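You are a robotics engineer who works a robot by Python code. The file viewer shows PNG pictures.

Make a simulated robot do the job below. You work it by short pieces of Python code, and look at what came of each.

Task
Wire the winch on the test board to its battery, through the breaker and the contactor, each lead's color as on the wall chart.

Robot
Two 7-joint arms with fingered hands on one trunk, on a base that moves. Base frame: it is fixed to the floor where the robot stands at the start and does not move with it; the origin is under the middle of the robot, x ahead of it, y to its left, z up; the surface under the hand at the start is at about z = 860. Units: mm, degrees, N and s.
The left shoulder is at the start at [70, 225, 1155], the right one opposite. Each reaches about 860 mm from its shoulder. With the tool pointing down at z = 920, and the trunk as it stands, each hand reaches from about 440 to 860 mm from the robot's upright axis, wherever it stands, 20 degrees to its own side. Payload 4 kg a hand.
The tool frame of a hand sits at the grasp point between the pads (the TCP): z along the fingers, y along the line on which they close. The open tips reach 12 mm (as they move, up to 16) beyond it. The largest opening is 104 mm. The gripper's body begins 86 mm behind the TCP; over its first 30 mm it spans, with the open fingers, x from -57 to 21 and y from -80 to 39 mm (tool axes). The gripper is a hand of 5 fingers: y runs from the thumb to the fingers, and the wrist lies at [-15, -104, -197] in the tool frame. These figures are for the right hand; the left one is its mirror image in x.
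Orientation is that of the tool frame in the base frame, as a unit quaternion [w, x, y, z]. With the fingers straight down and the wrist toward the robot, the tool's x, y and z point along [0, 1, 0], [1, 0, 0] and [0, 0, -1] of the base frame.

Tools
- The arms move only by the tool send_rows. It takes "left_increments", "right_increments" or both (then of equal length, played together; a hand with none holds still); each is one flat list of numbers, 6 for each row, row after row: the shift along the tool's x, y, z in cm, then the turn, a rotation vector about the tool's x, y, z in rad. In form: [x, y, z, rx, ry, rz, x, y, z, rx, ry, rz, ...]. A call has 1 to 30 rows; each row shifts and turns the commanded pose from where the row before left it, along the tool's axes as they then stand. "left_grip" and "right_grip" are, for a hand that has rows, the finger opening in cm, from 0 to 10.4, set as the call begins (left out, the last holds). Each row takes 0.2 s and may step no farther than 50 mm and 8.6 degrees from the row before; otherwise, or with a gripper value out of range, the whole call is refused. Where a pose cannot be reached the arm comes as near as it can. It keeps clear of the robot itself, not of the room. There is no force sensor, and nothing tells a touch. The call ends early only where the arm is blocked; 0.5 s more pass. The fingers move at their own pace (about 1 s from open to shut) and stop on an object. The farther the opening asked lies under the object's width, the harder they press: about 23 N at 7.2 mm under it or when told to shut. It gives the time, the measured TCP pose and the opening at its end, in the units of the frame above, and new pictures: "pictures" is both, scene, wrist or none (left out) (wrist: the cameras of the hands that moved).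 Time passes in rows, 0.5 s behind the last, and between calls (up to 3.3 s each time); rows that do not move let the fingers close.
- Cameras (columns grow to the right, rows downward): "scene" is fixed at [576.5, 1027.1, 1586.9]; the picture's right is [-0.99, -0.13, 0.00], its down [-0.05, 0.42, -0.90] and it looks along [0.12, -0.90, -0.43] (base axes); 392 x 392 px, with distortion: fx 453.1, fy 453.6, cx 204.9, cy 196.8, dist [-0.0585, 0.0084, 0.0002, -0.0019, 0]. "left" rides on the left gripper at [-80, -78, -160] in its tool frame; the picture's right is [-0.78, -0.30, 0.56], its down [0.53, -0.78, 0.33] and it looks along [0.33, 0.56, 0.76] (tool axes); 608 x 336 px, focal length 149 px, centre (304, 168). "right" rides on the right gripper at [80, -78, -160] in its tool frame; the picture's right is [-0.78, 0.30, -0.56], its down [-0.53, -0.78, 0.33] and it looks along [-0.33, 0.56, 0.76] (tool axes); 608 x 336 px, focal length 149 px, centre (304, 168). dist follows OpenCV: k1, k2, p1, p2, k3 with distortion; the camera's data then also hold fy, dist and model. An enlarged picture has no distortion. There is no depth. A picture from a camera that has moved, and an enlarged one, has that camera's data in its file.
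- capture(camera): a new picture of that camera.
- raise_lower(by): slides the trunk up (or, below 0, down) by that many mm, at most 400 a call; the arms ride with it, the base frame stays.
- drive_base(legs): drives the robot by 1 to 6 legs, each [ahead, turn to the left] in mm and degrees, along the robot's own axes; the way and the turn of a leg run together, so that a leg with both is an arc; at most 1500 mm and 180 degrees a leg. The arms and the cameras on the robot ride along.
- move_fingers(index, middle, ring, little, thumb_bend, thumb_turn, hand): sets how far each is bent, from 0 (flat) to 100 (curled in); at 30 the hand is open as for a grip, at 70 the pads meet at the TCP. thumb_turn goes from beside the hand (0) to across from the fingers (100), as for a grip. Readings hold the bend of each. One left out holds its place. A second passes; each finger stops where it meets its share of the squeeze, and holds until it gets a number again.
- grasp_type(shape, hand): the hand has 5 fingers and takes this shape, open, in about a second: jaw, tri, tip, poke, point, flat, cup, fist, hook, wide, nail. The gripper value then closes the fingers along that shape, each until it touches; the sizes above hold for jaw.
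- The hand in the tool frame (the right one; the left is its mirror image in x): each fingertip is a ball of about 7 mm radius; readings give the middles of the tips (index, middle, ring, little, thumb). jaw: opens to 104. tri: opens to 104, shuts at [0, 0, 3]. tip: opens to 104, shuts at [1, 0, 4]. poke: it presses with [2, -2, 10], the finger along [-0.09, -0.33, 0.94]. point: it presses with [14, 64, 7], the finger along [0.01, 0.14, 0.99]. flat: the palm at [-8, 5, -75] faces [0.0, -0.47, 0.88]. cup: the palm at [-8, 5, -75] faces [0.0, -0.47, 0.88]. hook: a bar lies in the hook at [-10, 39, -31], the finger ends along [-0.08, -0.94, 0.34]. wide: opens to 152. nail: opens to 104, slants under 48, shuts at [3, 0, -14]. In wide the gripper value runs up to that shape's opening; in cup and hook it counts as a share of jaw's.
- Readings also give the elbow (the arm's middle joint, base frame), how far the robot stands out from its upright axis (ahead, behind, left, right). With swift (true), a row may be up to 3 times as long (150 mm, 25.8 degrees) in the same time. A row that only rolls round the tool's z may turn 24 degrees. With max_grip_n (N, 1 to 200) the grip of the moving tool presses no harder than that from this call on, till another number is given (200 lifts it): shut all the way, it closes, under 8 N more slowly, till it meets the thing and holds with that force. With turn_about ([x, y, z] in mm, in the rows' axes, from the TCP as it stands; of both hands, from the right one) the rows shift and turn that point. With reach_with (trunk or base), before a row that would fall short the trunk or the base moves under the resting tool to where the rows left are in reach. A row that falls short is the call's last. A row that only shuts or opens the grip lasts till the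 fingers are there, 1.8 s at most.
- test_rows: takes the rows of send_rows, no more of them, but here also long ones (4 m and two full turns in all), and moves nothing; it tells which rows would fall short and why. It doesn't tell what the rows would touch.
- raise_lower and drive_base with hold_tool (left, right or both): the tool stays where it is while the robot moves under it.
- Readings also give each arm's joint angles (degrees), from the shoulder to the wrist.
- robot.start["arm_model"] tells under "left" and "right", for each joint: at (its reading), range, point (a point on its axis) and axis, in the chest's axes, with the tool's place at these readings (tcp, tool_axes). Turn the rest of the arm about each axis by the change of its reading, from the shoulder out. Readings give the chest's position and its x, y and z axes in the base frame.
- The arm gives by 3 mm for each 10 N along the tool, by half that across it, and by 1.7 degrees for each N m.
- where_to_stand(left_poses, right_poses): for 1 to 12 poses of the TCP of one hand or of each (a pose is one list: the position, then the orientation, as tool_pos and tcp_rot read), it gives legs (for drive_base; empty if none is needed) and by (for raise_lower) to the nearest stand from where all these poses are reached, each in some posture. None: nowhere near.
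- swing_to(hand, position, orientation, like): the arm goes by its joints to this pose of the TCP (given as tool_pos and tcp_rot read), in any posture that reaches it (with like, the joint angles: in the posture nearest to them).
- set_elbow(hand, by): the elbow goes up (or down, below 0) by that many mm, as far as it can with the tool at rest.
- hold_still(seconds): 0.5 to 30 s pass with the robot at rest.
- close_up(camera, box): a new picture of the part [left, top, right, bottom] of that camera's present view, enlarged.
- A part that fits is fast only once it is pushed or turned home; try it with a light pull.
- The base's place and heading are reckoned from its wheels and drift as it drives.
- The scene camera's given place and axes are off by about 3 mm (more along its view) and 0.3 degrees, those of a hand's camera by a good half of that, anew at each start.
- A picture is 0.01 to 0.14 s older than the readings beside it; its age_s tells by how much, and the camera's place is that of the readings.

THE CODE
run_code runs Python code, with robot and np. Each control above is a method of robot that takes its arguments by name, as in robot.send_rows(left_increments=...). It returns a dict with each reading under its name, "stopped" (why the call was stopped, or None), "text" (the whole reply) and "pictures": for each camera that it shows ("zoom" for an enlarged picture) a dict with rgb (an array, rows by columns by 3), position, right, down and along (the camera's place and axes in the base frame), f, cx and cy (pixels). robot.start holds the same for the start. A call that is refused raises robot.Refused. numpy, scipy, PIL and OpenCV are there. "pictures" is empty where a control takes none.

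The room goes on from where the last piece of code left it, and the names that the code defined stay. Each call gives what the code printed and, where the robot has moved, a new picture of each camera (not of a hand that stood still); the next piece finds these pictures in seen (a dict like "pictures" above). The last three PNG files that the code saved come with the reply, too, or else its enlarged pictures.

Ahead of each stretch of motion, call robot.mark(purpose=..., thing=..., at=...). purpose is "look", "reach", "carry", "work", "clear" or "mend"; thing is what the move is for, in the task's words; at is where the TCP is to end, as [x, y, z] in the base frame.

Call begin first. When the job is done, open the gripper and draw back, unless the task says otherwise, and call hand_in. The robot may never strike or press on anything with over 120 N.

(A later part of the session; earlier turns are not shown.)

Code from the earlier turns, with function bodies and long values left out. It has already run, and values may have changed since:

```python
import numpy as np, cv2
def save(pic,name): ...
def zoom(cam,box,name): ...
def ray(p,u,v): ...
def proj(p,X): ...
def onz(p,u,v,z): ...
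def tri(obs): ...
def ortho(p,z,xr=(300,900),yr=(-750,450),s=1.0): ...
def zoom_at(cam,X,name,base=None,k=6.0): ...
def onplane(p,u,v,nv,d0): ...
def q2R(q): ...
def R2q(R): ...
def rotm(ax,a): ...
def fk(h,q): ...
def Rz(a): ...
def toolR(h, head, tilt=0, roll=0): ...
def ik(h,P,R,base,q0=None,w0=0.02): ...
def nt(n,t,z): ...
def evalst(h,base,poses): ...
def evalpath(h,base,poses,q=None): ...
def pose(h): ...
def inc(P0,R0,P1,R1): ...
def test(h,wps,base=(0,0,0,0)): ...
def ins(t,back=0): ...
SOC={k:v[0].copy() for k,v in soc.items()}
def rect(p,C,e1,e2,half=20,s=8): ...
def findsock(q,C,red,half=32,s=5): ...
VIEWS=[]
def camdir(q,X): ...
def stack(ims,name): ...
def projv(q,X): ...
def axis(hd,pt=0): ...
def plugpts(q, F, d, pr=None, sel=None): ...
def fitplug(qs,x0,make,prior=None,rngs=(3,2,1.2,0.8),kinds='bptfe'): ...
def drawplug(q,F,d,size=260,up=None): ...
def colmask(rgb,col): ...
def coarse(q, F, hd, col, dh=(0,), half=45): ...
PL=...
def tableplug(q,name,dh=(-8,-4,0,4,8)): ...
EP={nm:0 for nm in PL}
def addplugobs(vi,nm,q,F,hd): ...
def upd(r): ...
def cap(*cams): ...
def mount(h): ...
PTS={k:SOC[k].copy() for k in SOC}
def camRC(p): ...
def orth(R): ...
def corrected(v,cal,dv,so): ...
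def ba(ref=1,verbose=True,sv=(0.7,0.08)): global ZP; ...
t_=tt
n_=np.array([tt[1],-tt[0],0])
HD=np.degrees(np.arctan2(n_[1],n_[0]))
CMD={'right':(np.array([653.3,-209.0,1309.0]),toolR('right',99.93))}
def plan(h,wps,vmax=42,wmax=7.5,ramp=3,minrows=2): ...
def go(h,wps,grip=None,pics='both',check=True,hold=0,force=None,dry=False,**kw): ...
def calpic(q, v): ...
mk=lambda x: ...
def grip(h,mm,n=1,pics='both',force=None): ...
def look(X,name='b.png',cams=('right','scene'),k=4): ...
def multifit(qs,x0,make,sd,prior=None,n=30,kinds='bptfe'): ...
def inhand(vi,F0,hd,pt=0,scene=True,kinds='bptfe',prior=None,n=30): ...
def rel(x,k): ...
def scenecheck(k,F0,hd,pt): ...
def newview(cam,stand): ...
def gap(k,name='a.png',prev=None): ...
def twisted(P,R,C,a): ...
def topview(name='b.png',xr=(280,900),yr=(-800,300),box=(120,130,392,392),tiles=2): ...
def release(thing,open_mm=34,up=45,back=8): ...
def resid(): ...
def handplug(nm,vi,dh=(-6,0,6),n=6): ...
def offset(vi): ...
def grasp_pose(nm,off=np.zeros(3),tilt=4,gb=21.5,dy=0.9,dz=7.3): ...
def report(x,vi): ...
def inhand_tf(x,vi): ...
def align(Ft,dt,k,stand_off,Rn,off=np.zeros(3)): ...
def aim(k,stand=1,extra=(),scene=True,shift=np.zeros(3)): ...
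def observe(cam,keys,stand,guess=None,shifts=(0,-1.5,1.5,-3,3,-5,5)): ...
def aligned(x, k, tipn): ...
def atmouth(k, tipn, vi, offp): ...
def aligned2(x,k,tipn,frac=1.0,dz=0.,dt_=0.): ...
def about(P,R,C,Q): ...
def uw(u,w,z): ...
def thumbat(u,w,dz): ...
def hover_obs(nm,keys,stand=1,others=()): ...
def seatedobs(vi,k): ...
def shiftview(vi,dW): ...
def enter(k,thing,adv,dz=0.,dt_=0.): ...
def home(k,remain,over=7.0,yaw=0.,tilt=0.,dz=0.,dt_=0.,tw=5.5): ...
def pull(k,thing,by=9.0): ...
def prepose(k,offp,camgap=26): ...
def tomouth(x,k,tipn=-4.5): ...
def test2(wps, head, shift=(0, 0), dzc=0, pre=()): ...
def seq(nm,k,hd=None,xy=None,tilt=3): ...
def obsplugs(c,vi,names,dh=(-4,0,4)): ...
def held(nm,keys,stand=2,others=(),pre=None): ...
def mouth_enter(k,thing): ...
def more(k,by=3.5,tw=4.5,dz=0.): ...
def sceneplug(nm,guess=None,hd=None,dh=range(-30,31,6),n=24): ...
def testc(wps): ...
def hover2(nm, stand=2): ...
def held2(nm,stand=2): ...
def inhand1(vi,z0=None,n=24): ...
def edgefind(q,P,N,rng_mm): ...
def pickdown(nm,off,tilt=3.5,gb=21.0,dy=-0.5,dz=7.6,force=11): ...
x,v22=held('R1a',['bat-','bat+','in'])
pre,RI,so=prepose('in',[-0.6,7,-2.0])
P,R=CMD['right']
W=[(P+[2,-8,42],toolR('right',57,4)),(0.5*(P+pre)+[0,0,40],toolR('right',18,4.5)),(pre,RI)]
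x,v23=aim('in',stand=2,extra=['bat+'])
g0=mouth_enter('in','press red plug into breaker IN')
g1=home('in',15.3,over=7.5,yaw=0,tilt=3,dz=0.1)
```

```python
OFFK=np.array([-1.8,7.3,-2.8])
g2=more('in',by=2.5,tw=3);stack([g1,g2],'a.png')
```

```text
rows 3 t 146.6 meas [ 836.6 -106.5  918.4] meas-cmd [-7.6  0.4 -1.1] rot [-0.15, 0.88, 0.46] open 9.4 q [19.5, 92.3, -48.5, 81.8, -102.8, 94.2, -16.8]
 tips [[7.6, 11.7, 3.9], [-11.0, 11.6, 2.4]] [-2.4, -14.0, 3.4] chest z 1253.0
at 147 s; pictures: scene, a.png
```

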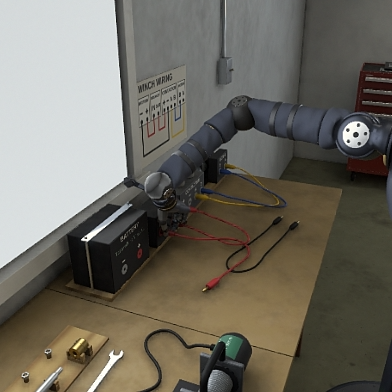

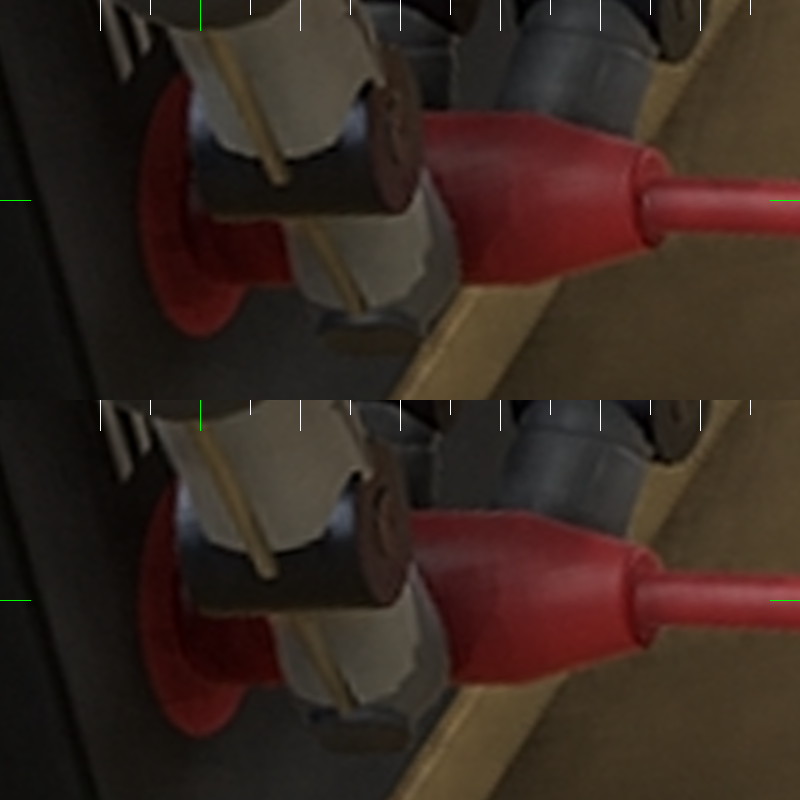

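```python
g3=pull('in','light pull on red plug in breaker IN',by=11.5);topview()
stack([g2,g3,sceneplug('R1b',[692,68],58,dh=(-12,-6,0,6,12),n=14)],'a.png')
```

```text
rows 4 t 147.8 meas [ 833.1 -104.8  917.9] meas-cmd [ 0.1 -0.7 -1.6] rot [-0.15, 0.07, 0.36] open 8.3 q [19.1, 93.4, -48.9, 84.1, -102.5, 93.6, -14.8]
 tips [[9.7, 9.6, 4.2], [-8.0, 11.4, 4.0]] [1.7, -14.7, 3.5] chest z 1253.1
R1b [691.2  73.3 866.3] hd 60.9 coarse 0.90 score 0.82
at 148 s; pictures: scene, right, left, b.png, a.png
```

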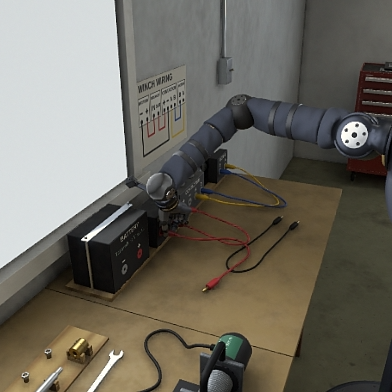

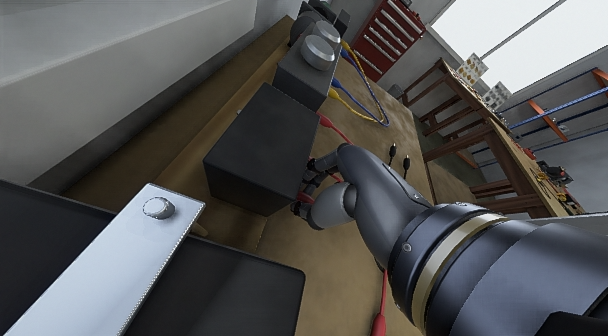

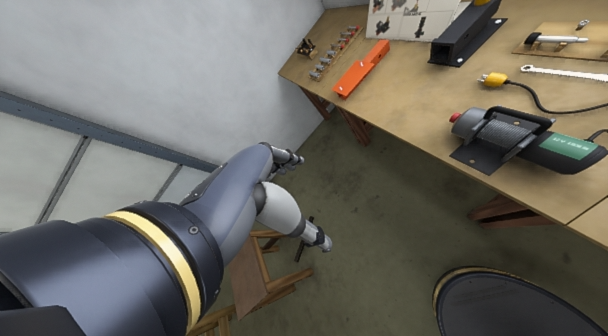

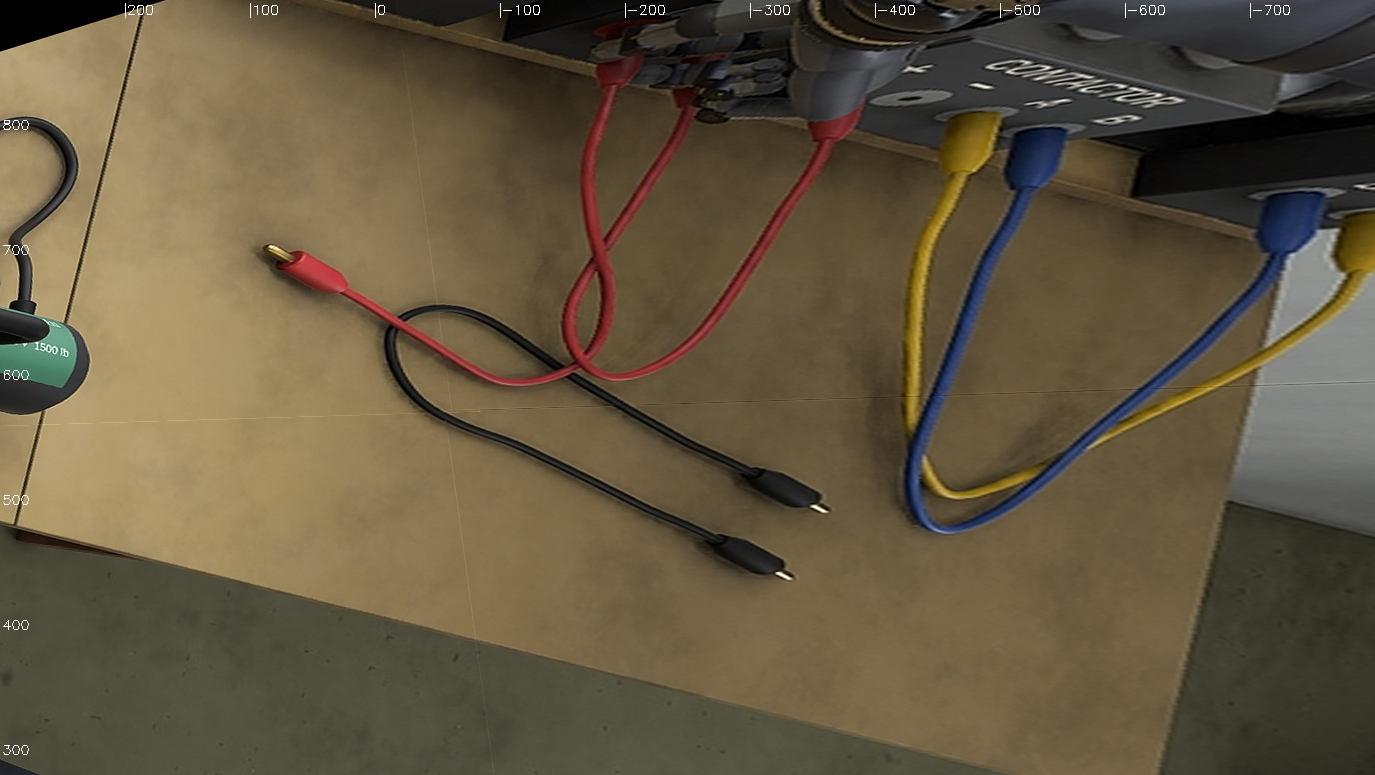

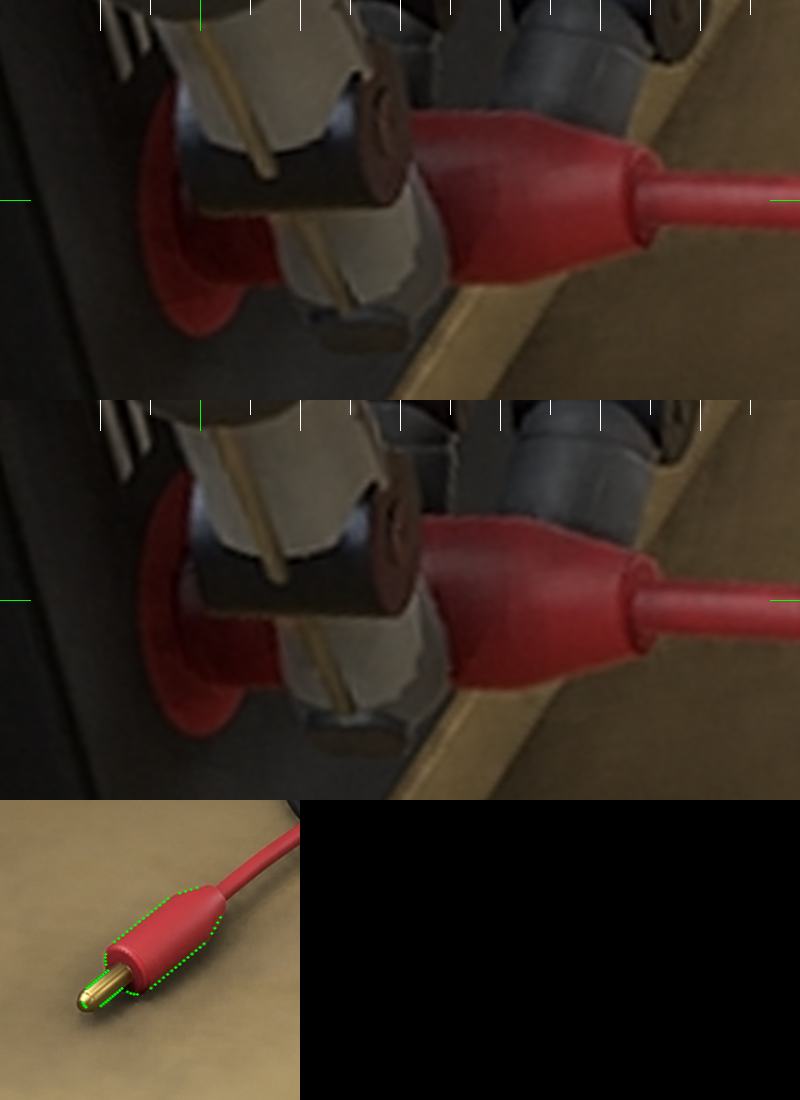

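```python
off=np.array([0.3,2,0]);G,RG=grasp_pose('R1b',off,tilt=4.5,gb=21.5,dy=-0.5,dz=7.6);hd=PL['R1b'][1]
P,R=CMD['right'];Pr=P+[0,0,45]-14*n_
W=[(0.5*(Pr+G)+[-15,-10,45],toolR('right',0.5*(hd+HD)-5,6)),(G+[0,0,28],RG)]
pre=SOC['bat+']-103*n_+[0,6,7]
W2=[(G,RG),(G+[8,-3,45],RG),(pre,toolR('right',HD-5,4)),(pre+92*n_,toolR('right',HD-3,6))]
t=testc([(Pr,R)]+W+W2);print(t);assert 'every' in t
release('red plug in breaker IN',open_mm=32,back=14)
robot.mark(purpose='reach',thing="second red lead's second plug",at=[float(a) for a in G])
r=go('right',W,vmax=42,wmax=8.2);resid()
stack([gap('in'),gap('out')],'b.png')
v24,off=hover_obs('R1b',['bat-','bat+'],stand=2)
```

```text
every row is in reach
released t 150.2 open 32.6 [-1.6  0.9  0.3]
rows 13 t 153.3 meas [679.7  57.  900.7] meas-cmd [-1.8  0.7 -1.2] rot [0.02, -0.02, 0.25] open 32.6 q [15.2, 89.6, -51.6, 130.1, -143.3, 89.6, -35.6]
 tips [[9.0, 22.6, 4.4], [-8.5, 23.0, 4.4]] [-0.3, -23.7, 3.0] chest z 1257.0
resid tool [-1.8  0.7 -1.2] cam [-2.4 -0.2 -0.4]
right bat- sh 0.0 off(t,z)=-0.4 0.5 sc 0.96 r 13.59 res 0.02 OK
right bat+ sh 0.0 off(t,z)=-0.1 0.4 sc 0.96 r 13.60 res 0.01 OK
hand R1b [691.8  75.  866.3] hd 59.8 coarse 0.93 score 0.75
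R1b [691.4  73.7 866.3] hd 60.8 coarse 0.88 score 0.82
offset [-0.5  1.7 -1.2] ZP 866.3002483160429
at 153 s; pictures: scene, right, b.png, a.png
```

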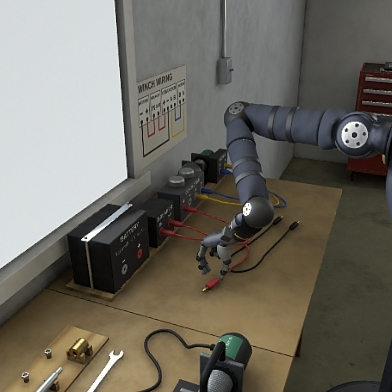

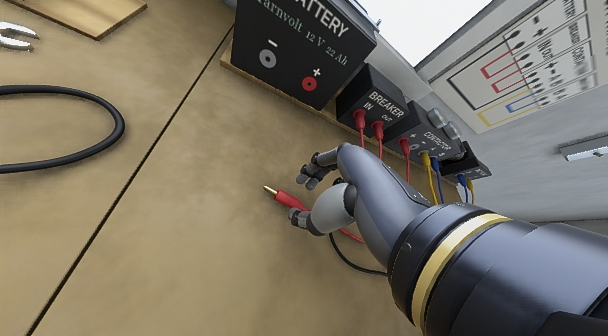

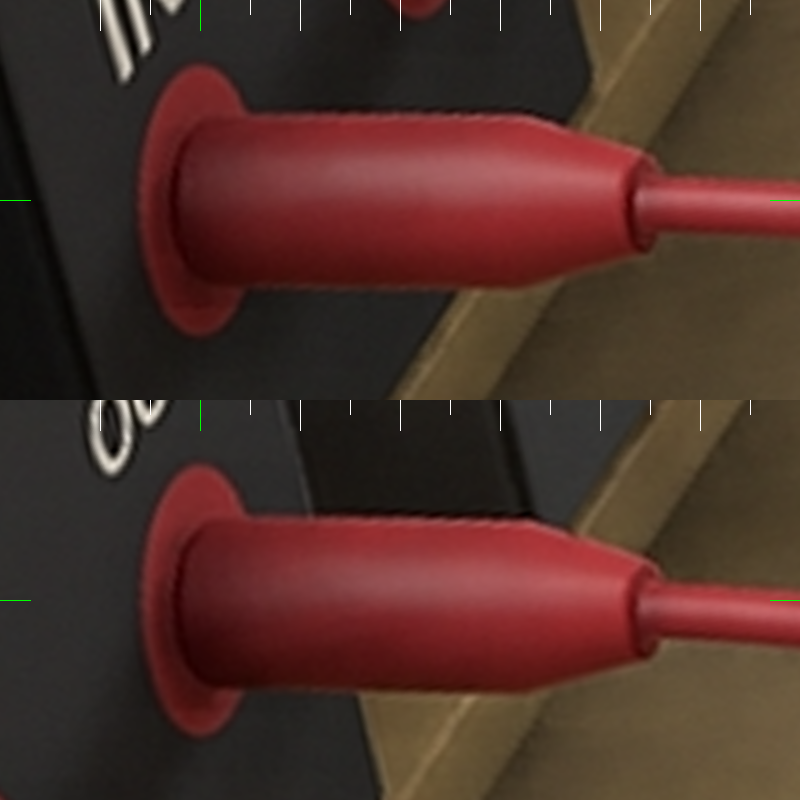

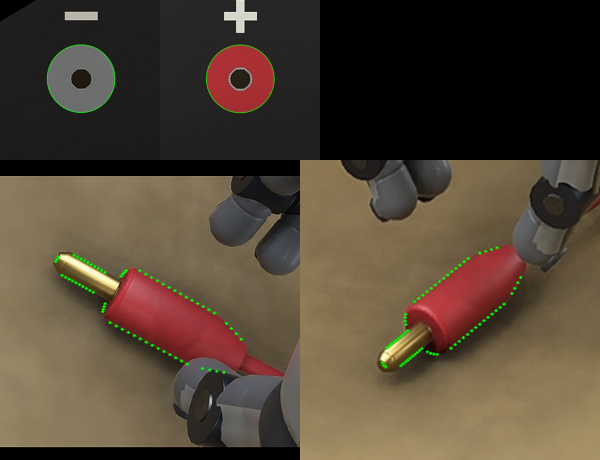

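```python
def pickdown2(nm,off,keys,tilt=4.5,gb=21.5,dy=-0.5,dz=7.8,force=11):
    G,RG=grasp_pose(nm,off,tilt=tilt,gb=gb,dy=dy,dz=dz);print('G',G)
    go('right',[(G+[0,0,14],RG),(G,RG)],vmax=14,ramp=1.5,pics='both');e=resid()
    observe('right',keys,2);vi=len(VIEWS)-1
    if keys: ba(sv=(1.0,0.08),verbose=False)
    keep=PL[nm];handplug(nm,vi,dh=(0,));o2=offset(vi)
    G2,_=grasp_pose(nm,o2,tilt=tilt,gb=gb,dy=dy,dz=dz);c=G2-G;ca=c@axis(keep[1]);print('would correct',c,'along',ca)
    corr=(np.clip(ca,-3,3)*axis(keep[1]) if abs(ca)>1.0 else np.zeros(3))
    if G[2]+e[2]>873.9 and c[2]<-1.0 and e[2]<2.0: corr=corr+[0,0,-1.2]
    go('right',[(G+corr,RG)],minrows=1,ramp=1,hold=3,grip=0,force=force,check=False);return G,RG
G,RG=pickdown2('R1b',off,['bat-','bat+'])
x,v25=held('R1b',['bat-','bat+'])
```

```text
G [680.9  57.9 872.9]
rows 4 t 154.3 meas [678.8  56.  873.4] meas-cmd [-2.1 -1.9  0.5] rot [-0.02, 0.12, 0.11] open 32.6 q [13.6, 85.6, -53.0, 127.0, -146.5, 89.5, -34.0]
 tips [[9.0, 22.6, 4.4], [-8.5, 23.0, 4.4]] [-0.3, -23.7, 3.0] chest z 1257.0
resid tool [-2.1 -1.9  0.5] cam [-2.4 -1.9  0.2]
right bat- sh 0.0 off(t,z)=-1.1 0.9 sc 0.97 r 13.55 res 0.01 OK
right bat+ sh 0.0 off(t,z)=-0.8 0.9 sc 0.96 r 13.57 res 0.02 OK
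hand R1b [692.1  75.4 866.4] hd 59.8 coarse 0.97 score 0.81
would correct [ 0.4  1.5 -0.2] along 1.4677555374918387
rows 4 t 155.6 meas [679.3  56.6 873.2] meas-cmd [-2.4 -2.5  0.3] rot [0.04, 0.02, 0.26] open 13.3 q [13.8, 85.4, -52.9, 126.8, -146.5, 89.7, -34.3]
 tips [[8.7, 12.8, 3.5], [-9.1, 12.4, 4.0]] [-0.2, -17.5, 3.0] chest z 1257.0
right bat- sh 0.0 off(t,z)=-1.1 0.0 sc 0.95 r 13.65 res 0.00 OK
right bat+ sh 0.0 off(t,z)=-1.2 0.2 sc 0.95 r 13.65 res 0.01 OK
plug F [689.9  76.4 867.6] hd 61.1 pitch -0.4 med 0.12 score 0.66
front in camera-implied tool [21.3 -2.9  9.6] yaw in tool -1.3, pitch rel tool -4.9 offset [ 0.2  3.2 -2.6]
at 156 s; pictures: scene, right, a.png
```

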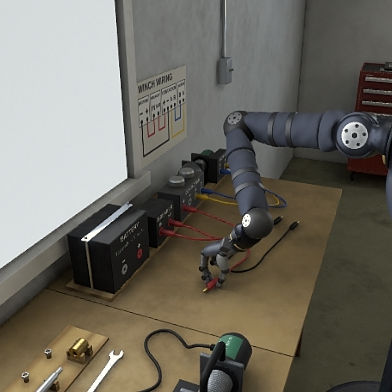

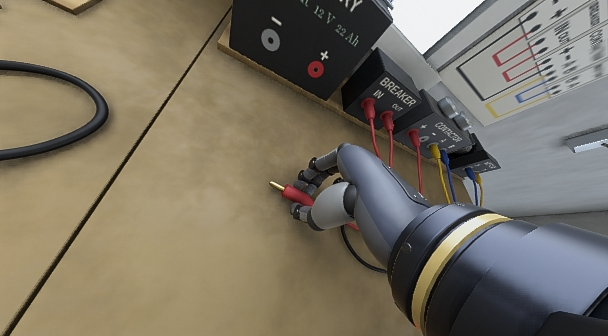

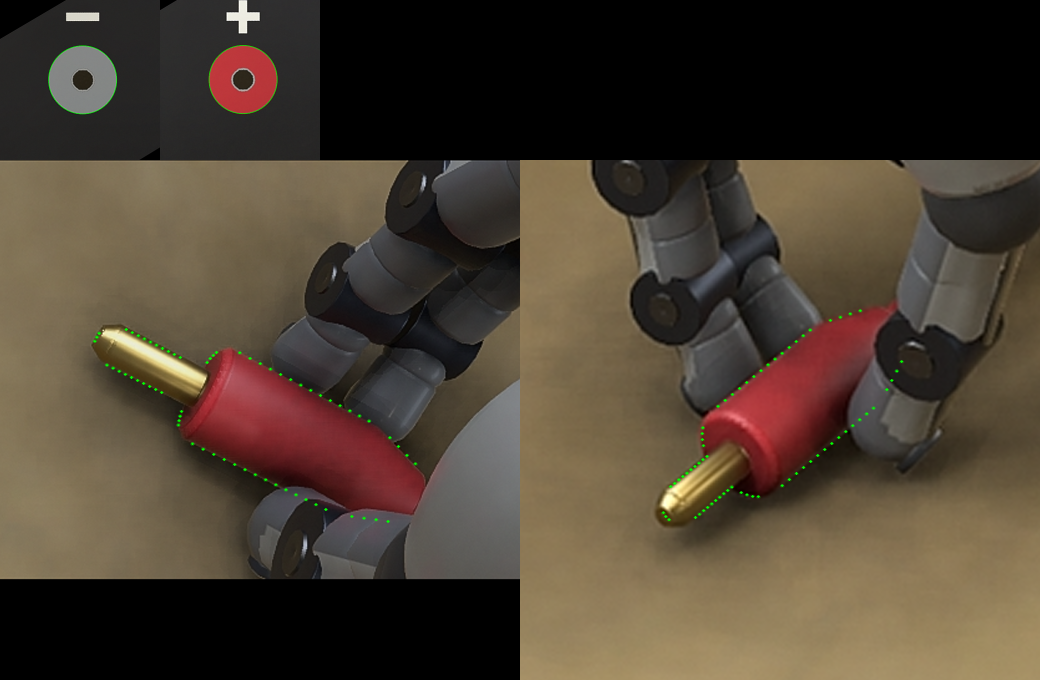

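```python
r=grip('right',0,n=1,pics=None)
Ft=np.array([21.3,-3.5,9.2]);dt=np.array([1,-0.06,0.075]);dt/=np.linalg.norm(dt)
pre,RI,so=prepose('bat+',[-2.0,7.5,-1.3],camgap=32)
P,R=CMD['right']
W=[(P+[8,-3,42],toolR('right',55,4.5)),(0.5*(P+pre)+[0,0,36],toolR('right',20,4.5)),(pre,RI)]
robot.mark(purpose='carry',thing='red lead to battery +',at=[float(a) for a in pre+(so+20)*n_])
r=go('right',W,vmax=28,wmax=8);resid()
x,v26=aim('bat+',stand=2,extra=['bat-']);topview()
```

```text
t 156.3 meas-cmd [-2.1 -2.7 -0.3] open 11.1 tips [[8.7, 12.8, 3.5], [-9.1, 12.4, 4.0]] [0.3, -13.8, 2.8] [66.0, 66.0, 99.0, 100.0, 65.0, 100.0]
standoff 62 [783.1  42.9 919.9]
rows 14 t 159.5 meas [782.6  42.2 919.3] meas-cmd [-0.5 -0.7 -0.6] rot [0.06, 0.11, 0.01] open 11.0 q [38.2, 73.3, -49.3, 84.3, -109.1, 115.8, -4.1]
 tips [[10.4, 11.6, 3.7], [-9.1, 12.4, 4.0]] [0.3, -13.8, 2.8] chest z 1255.8
resid tool [-0.5 -0.7 -0.6] cam [-3.5 -0.2 -0.8]
right bat+ sh -1.5 off(t,z)=-0.3 -1.3 sc 0.93 r 13.63 res 0.08 OK
right bat- sh -1.5 off(t,z)=-0.0 -1.4 sc 0.91 r 13.67 res 0.07 OK
plug F [806.2  32.6 914.6] hd -12.5 pitch -0.3 med 0.09 score 0.65
front in camera-implied tool [21.2 -4.1  8.3] yaw in tool -5.0, pitch rel tool -4.5 offset [-1.1  7.7 -1.4]
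tip rel socket n,t,z: -63.2 0.7 0.9   yaw 1.6 pitch -0.3
at 160 s; pictures: scene, right, a.png, b.png
```

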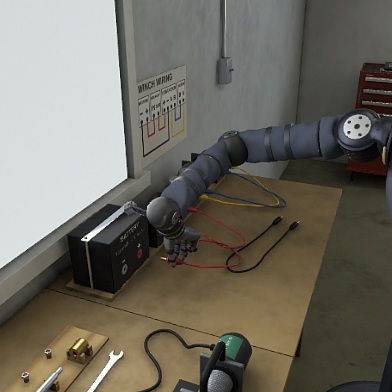

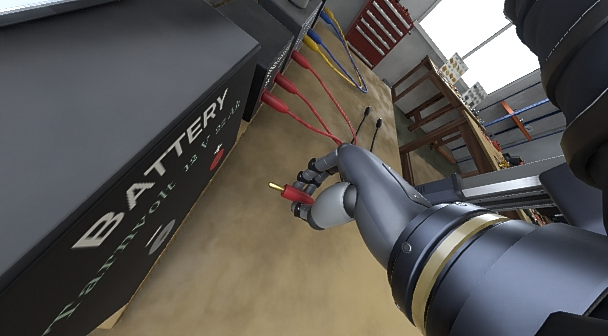

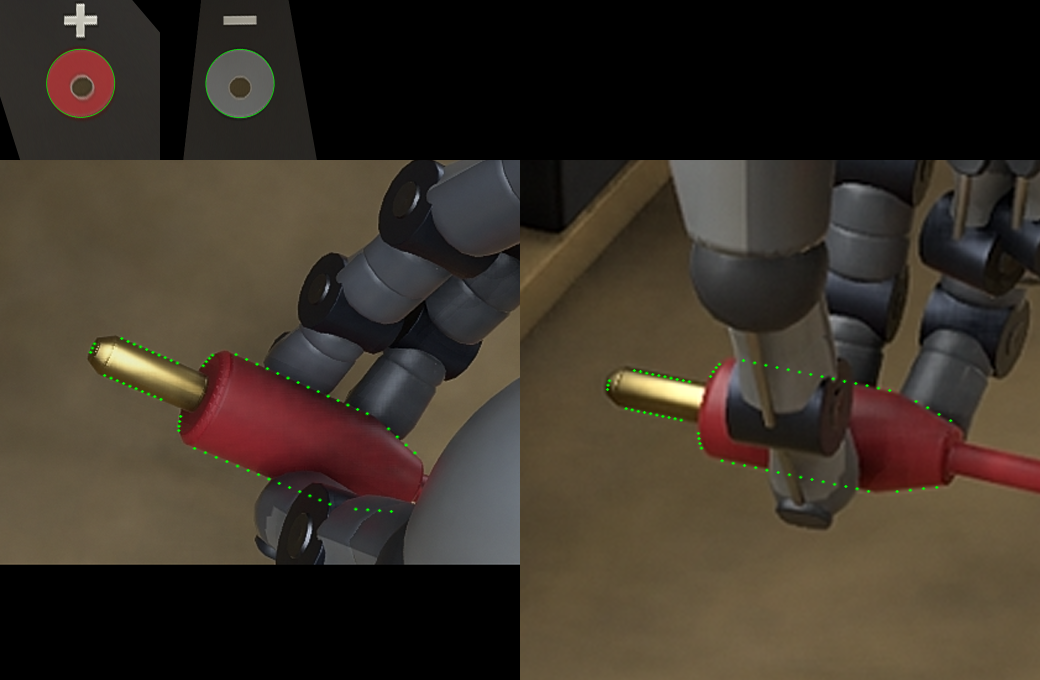

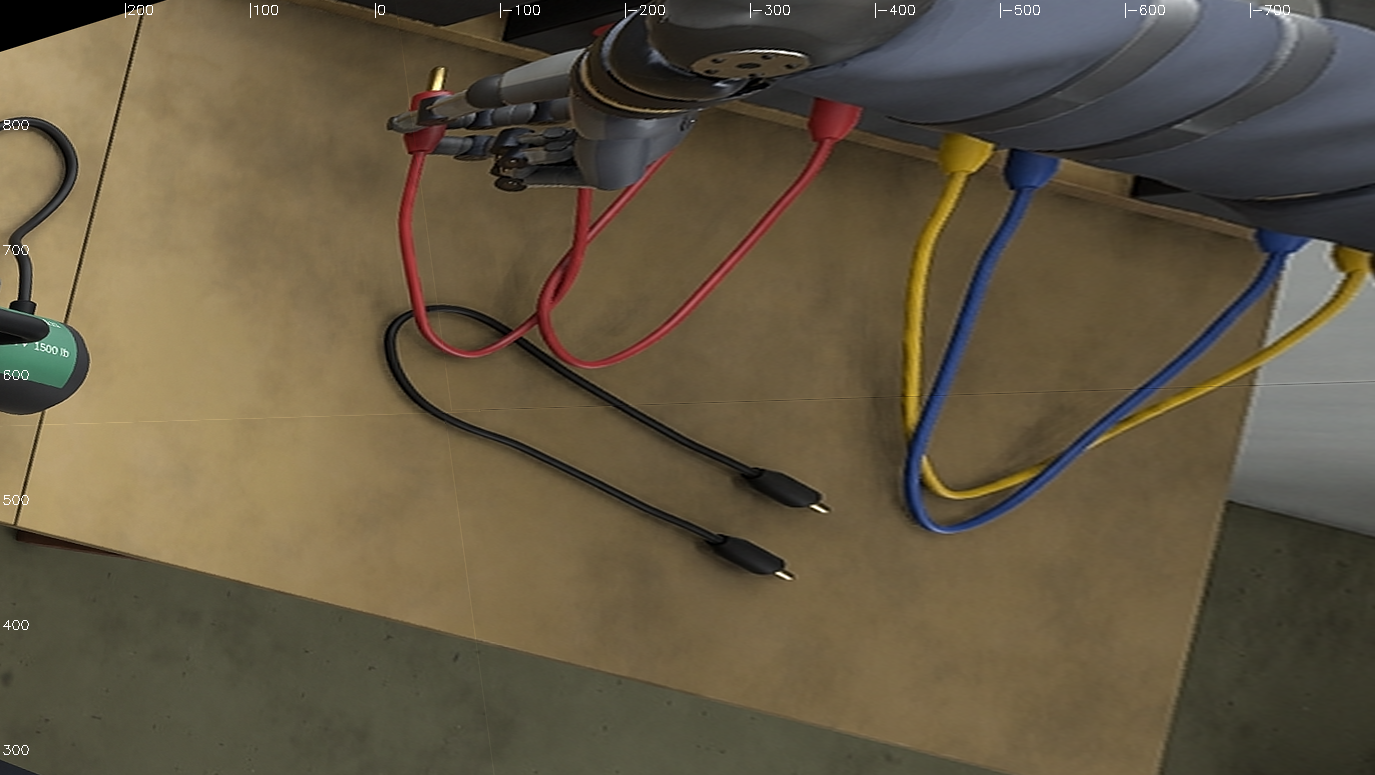

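```python
Ft,dt=inhand_tf(x,v26)
def mouth_enter2(k,thing,roll=0.,tipn=-4.5):
    A1=aligned2(x,k,tipn-16);A2=aligned2(x,k,tipn)
    C=SOC[k]+OFFK
    A1=twisted(*A1,C,roll);A2=twisted(*A2,C,roll)
    go('right',[A1,A2],vmax=20,wmax=5,ramp=1.6);resid()
    y,im=scenecheck(k,SOC[k]+(tipn-20)*n_,HD,0)
    acr=y[1]+20*np.sin(np.radians(y[2]));print('across',acr)
    if abs(acr)<1.4 and abs(y[2])<2.5:
        g0=enter(k,thing,10.5-y[0],dz=-0.7*acr,dt_=0.4*acr);stack([im,g0],'a.png');return g0
    stack([im],'a.png')
OFFK=offset(v26)
g0=mouth_enter2('bat+','press red plug into battery +',roll=8)
```

```text
rows 5 t 161.2 meas [839.6  26.4 917.4] meas-cmd [-0.5 -1.9 -1. ] rot [-0.14, 0.19, 0.14] open 11.1 q [38.1, 75.6, -47.5, 74.8, -109.3, 106.5, -13.8]
 tips [[9.0, 11.4, 4.1], [-8.9, 12.4, 3.7]] [0.3, -13.8, 2.8] chest z 1255.8
resid tool [-0.5 -1.9 -1. ] cam [-2.3 -0.3 -0.6]
scene: shift along n 0.2, across 0.7 (dir [-0.59, 0.81]), pitch 0.4 score 0.58 | tip rel socket n -4.3 across 0.8
across 0.8418717048089488
rows 3 t 162.2 meas [847.   26.5 918.3] meas-cmd [-3.1  0.4  0.5] rot [-0.13, 0.2, 0.03] open 11.1 q [39.2, 74.6, -47.6, 72.1, -110.5, 106.7, -15.8]
 tips [[9.0, 11.4, 4.1], [-8.9, 13.4, 4.2]] [0.3, -13.8, 2.8] chest z 1255.8
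at 162 s; pictures: scene, right, a.png
```

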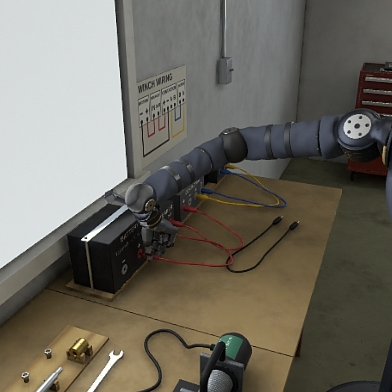

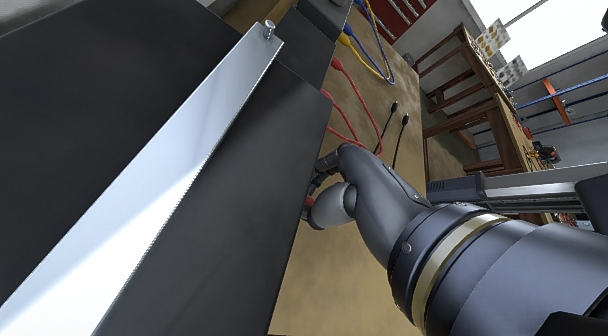

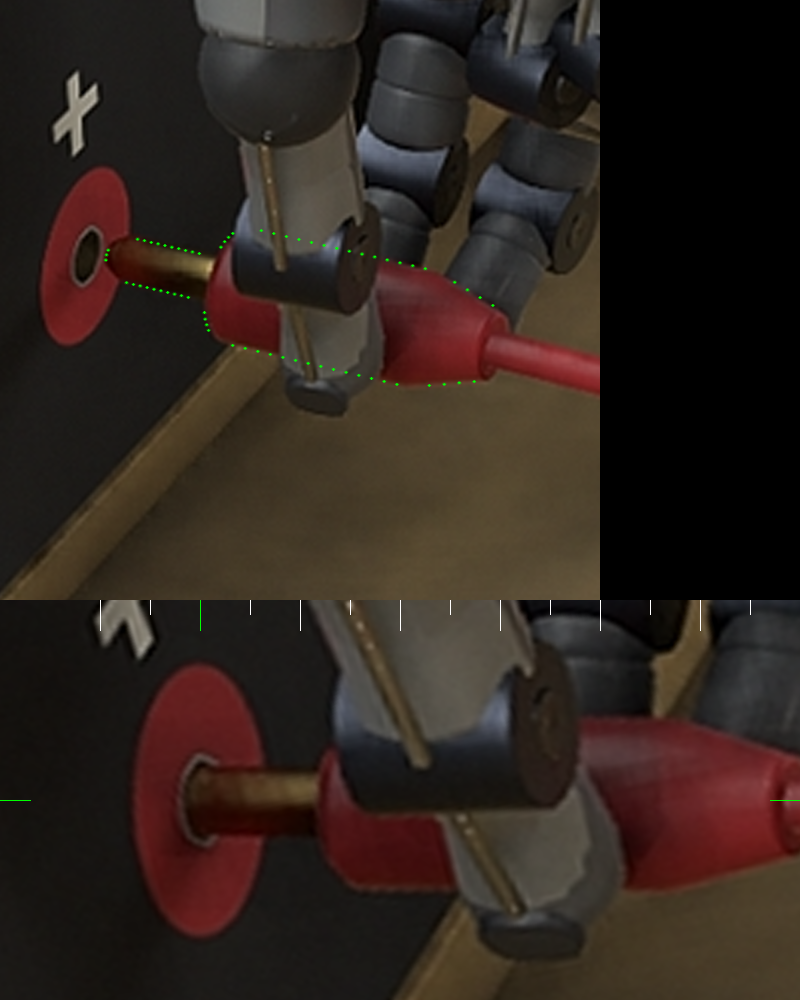

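```python
g1=home('bat+',15.2,over=9,yaw=2.5,tilt=2.5,dz=0.0);stack([g0,g1],'a.png')
```

```text
rows 8 t 164.2 meas [864.2  22.  918.1] meas-cmd [-9.3  1.8  0.3] rot [-0.26, 0.72, -0.08] open 9.3 q [40.3, 73.6, -48.1, 69.0, -114.4, 105.2, -19.7]
 tips [[9.0, 11.4, 4.1], [-8.6, 12.5, 2.5]] [-0.8, -13.0, 2.6] chest z 1255.5
at 164 s; pictures: scene, right, left, a.png
```

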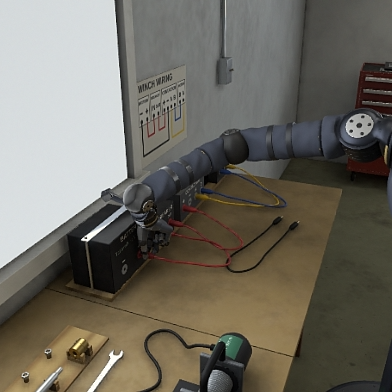

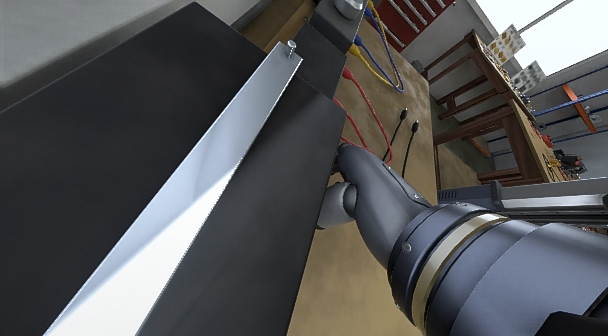

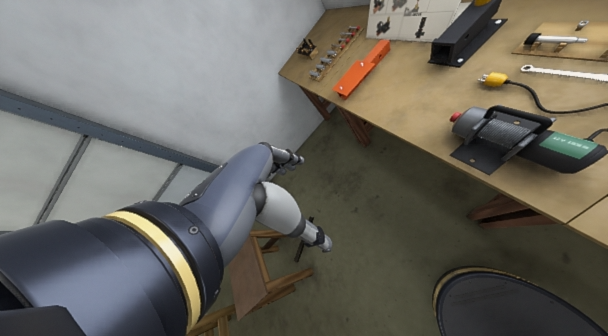

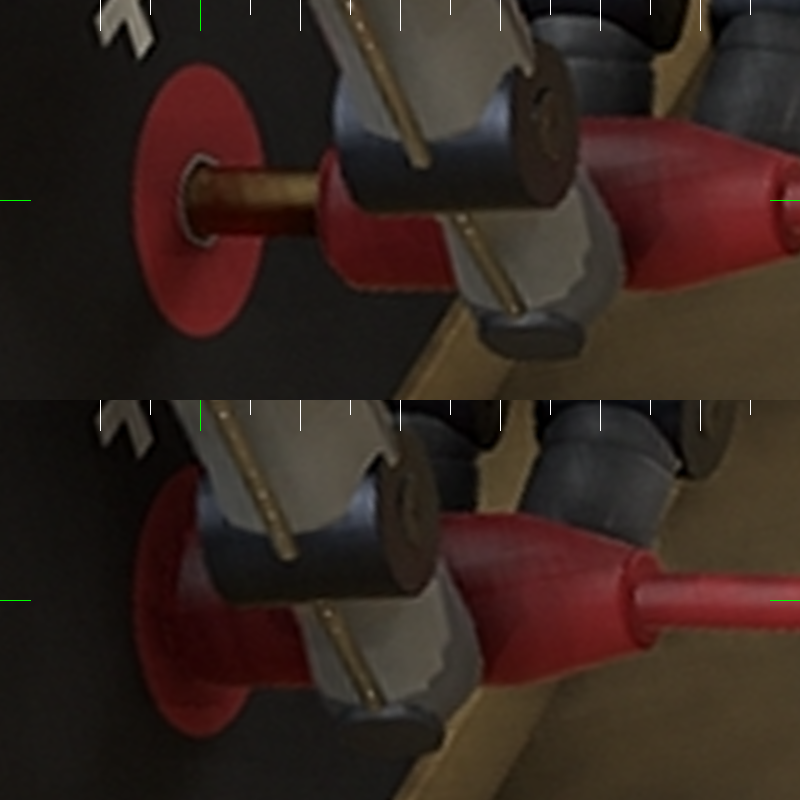

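```python
g2=pull('bat+','light pull on red plug in battery +',by=11.5);topview()
COL='K'
ims=[sceneplug('K1',PTS['K1#0']+15*axis(-118),-118,dh=(0,),n=12),sceneplug('K2',PTS['K2#0']+15*axis(-118),-118,dh=(0,),n=12)]
print(PTS['K1#0']+15*axis(-118),PTS['K2#0']+15*axis(-118))
stack([g1,g2,np.hstack(ims)],'a.png')
q=zoom('scene',[160,205,290,335],'c')
```

```text
rows 4 t 165.1 meas [863.6  22.  918.6] meas-cmd [ 1.2 -1.   0.8] rot [-0.13, 0.0, -0.12] open 8.9 q [39.3, 74.8, -47.9, 71.7, -113.7, 104.8, -17.7]
 tips [[9.0, 11.4, 4.1], [-8.1, 12.8, 3.5]] [-0.4, -13.0, 2.6] chest z 1257.3
K1 [ 501.7 -332.7  866.3] hd -117.9 coarse 0.74 score 0.75
K2 [ 448.4 -303.8  866.3] hd -118.1 coarse 0.75 score 0.81
[ 501.4 -332.6  866.4] [ 448.4 -304.4  866.2]
at 165 s; pictures: scene, left, b.png, a.png, c.png
```

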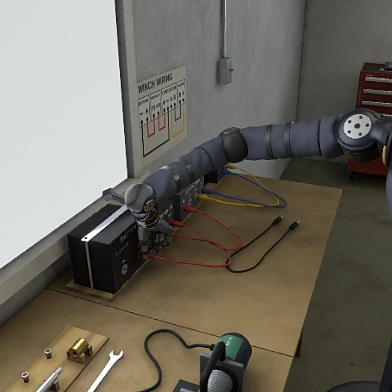

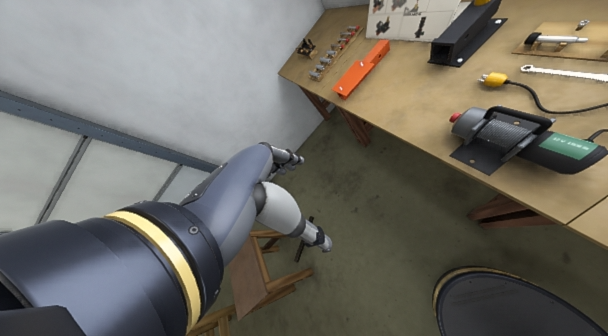

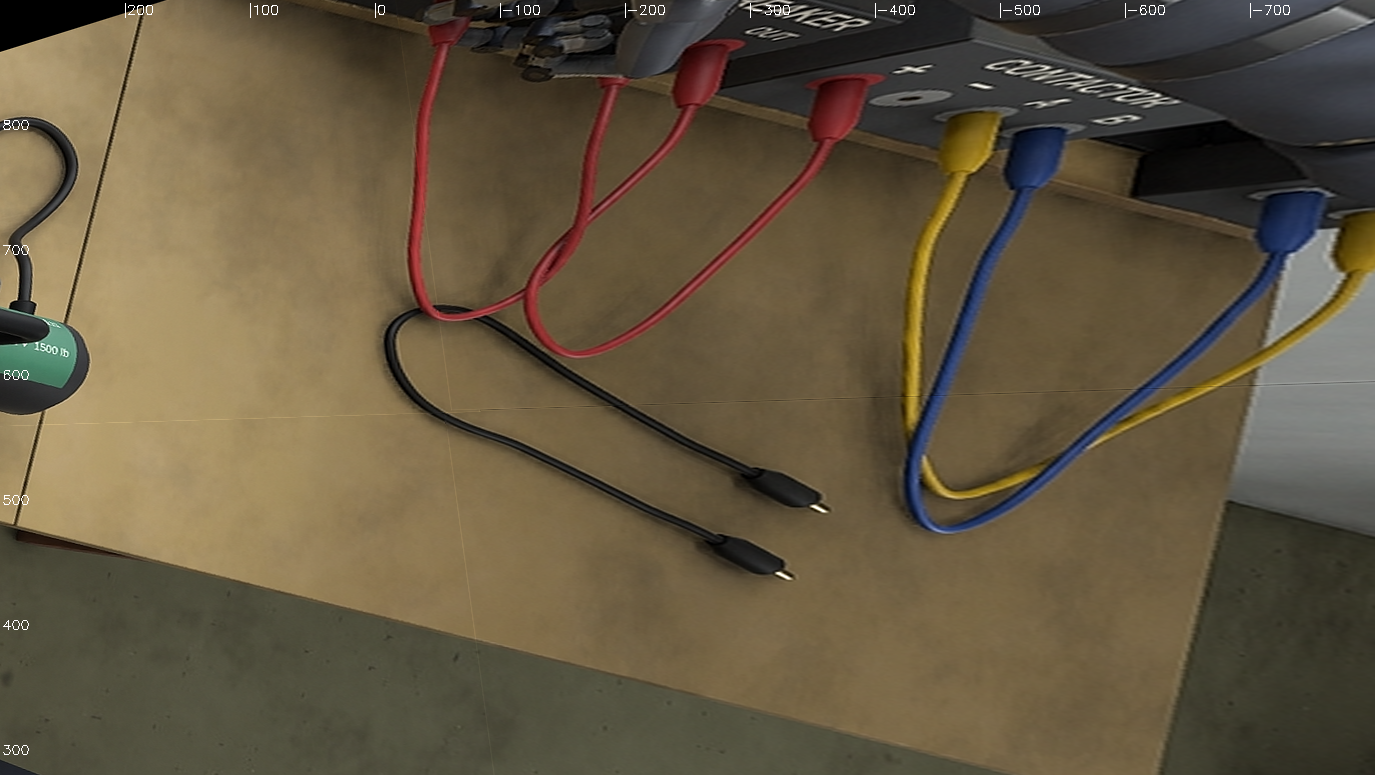

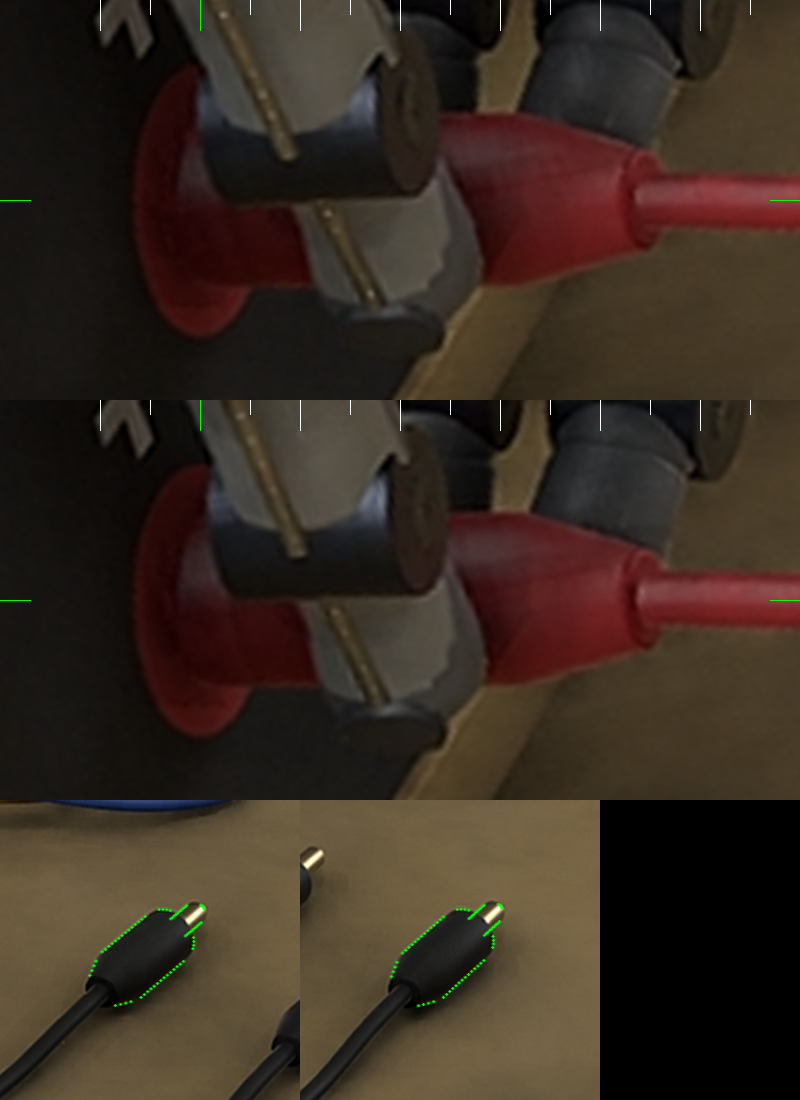

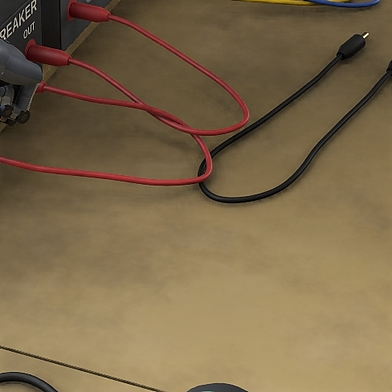

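```python
off=np.array([4.,5,-2.]);G,RG=grasp_pose('K1',off,tilt=4.5,gb=21.5,dy=-0.5,dz=7.8);hd=PL['K1'][1]
P,R=CMD['right'];Pr=P+[0,0,45]-22*n_
W=[(0.5*(Pr+G)+[0,0,55],toolR('right',0.5*(hd+HD),5)),(G+[0,0,28],RG)]
pre=SOC['bat-']-103*n_+[-2,7,6]
def carryK(G,pre,RI): return [(G+[6,8,45],toolR('right',-114,4.5)),(np.array([600,-235,1000.]),toolR('right',-85,4.5,4)),(np.array([715,-75,1025.]),toolR('right',-52,4.5,8)),(pre-12*n_-25*t_+[0,0,28],RI),(pre,RI)]
RI=toolR('right',HD-4,4.5,10)
W2=[(G,RG)]+carryK(G,pre,RI)+[(pre+92*n_,toolR('right',HD-2,7,10)),(pre+90*n_,toolR('right',HD-2,7,4))]
t=testc([(Pr,R)]+W+W2);print(t);assert 'every' in t
release('red plug in battery +',open_mm=34,back=22)
robot.mark(purpose='reach',thing='black lead',at=[float(a) for a in G])
r=go('right',W,vmax=44,wmax=8.2);resid()
stack([gap('bat+')],'b.png')
v27,off=hover2('K1')
```

```text
every row is in reach
released t 167.5 open 33.2 [ 0.4 -1.5 -1.8]
rows 16 t 171.1 meas [ 513.9 -309.6  901.5] meas-cmd [-1.4 -1.2  1.4] rot [0.02, -0.2, 0.08] open 33.2 q [47.3, 129.6, -127.0, 102.1, -37.3, 58.0, 13.9]
 tips [[8.4, 23.8, 4.0], [-9.3, 24.6, 3.6]] [0.0, -25.0, 2.8] chest z 1254.4
resid tool [-1.4 -1.2  1.4] cam [-3.4 -1.4  0.4]
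K1 [ 501.5 -333.1  866.3] hd -117.2 coarse 0.71 score 0.64
hand K1 [ 500.9 -333.1  866.3] hd -118.1 coarse 0.72 score 0.56
hand - scene [-0.5  0.   0. ] -0.8776928312118031
offset [ 8.8  6.8 -2. ]
at 171 s; pictures: scene, right, b.png, a.png
```

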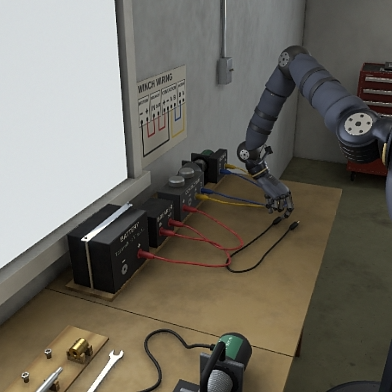

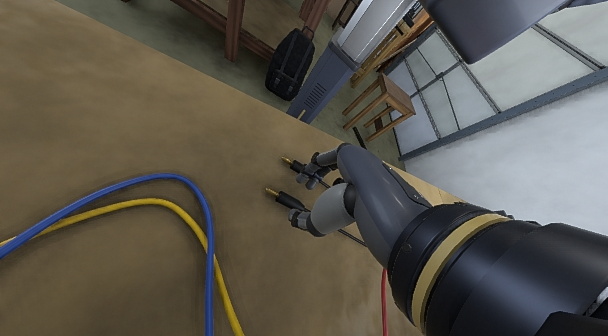

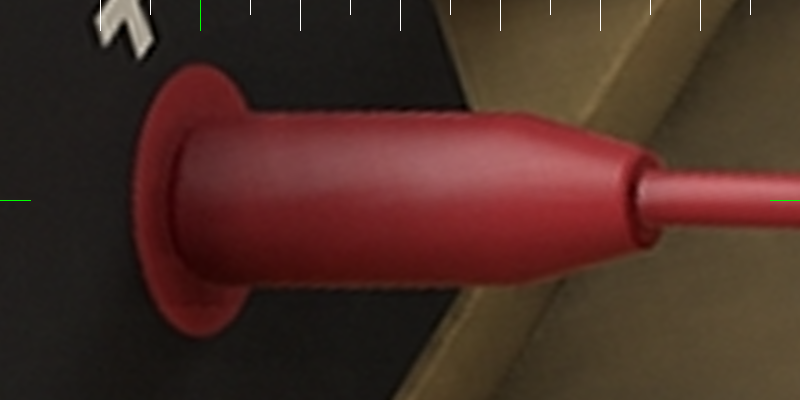

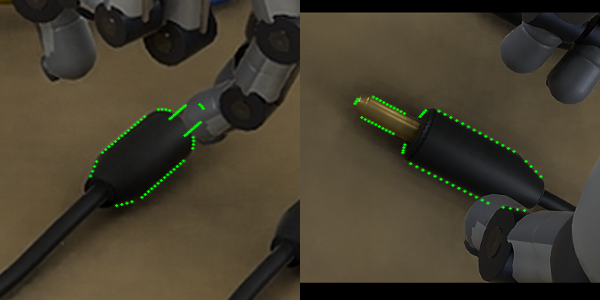

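```python
def pickdown3(nm,off,tilt=4.5,gb=21.5,dy=-0.5,dz=7.6,force=11):
    G,RG=grasp_pose(nm,off,tilt=tilt,gb=gb,dy=dy,dz=dz);print('G',G)
    go('right',[(G+[0,0,14],RG),(G,RG)],vmax=14,ramp=1.5,pics='both');e=resid()
    observe('right',[],2);vi=len(VIEWS)-1
    keep=PL[nm];im=handplug(nm,vi,dh=(0,));o2=offset(vi)
    G2,_=grasp_pose(nm,o2,tilt=tilt,gb=gb,dy=dy,dz=dz);c=G2-G;ca=c@axis(keep[1]);print('would correct',c,'along',ca);PL[nm]=keep
    corr=(np.clip(ca,-3,3)*axis(keep[1]) if abs(ca)>1.6 else np.zeros(3))
    if G[2]+e[2]>874.2 and e[2]<2.0: corr=corr+[0,0,-1.3]
    if np.linalg.norm(corr)>0: go('right',[(G+corr,RG)],minrows=1,ramp=1,hold=5,grip=0,force=force,check=False)
    else: grip('right',0,n=3,force=force)
    return G,RG
G,RG=pickdown3('K1',off)
observe('right',[],2);v28=len(VIEWS)-1;EP['K1']+=1
x,im=inhand1(v28,ZP+0.5);stack([im],'a.png')
```

```text
G [ 519.4 -307.1  872. ]
rows 4 t 172.3 meas [ 519.  -310.2  872.8] meas-cmd [-0.4 -3.1  0.8] rot [0.16, 0.02, 0.4] open 33.5 q [50.9, 125.0, -131.5, 98.6, -36.1, 56.0, 13.2]
 tips [[8.4, 23.8, 4.0], [-9.3, 24.6, 3.6]] [0.0, -25.0, 2.8] chest z 1254.5
resid tool [-0.4 -3.1  0.8] cam [-0.8 -1.3  0.3]
hand K1 [ 502.2 -332.1  866.3] hd -117.2 coarse 0.63 score 0.56
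would correct [-1.6  1.1  0.1] along -0.22506324253592094
t 174.0 meas-cmd [-0.  -3.4  0.5] open 9.0 tips [[9.1, 10.7, 5.1], [-8.8, 11.1, 3.3]] [-1.6, -14.7, 3.2] [67.0, 67.0, 97.0, 98.0, 65.0, 100.0]
plug [ 504.6 -330.2  851.  -114.9  -10.8] score 0.62
front in camera-implied tool [16.5  0.2 24. ] yaw in tool -3.2, pitch rel tool -15.3 offset [ 6.   6.9 -1.6]
at 174 s; pictures: scene, right, a.png
```

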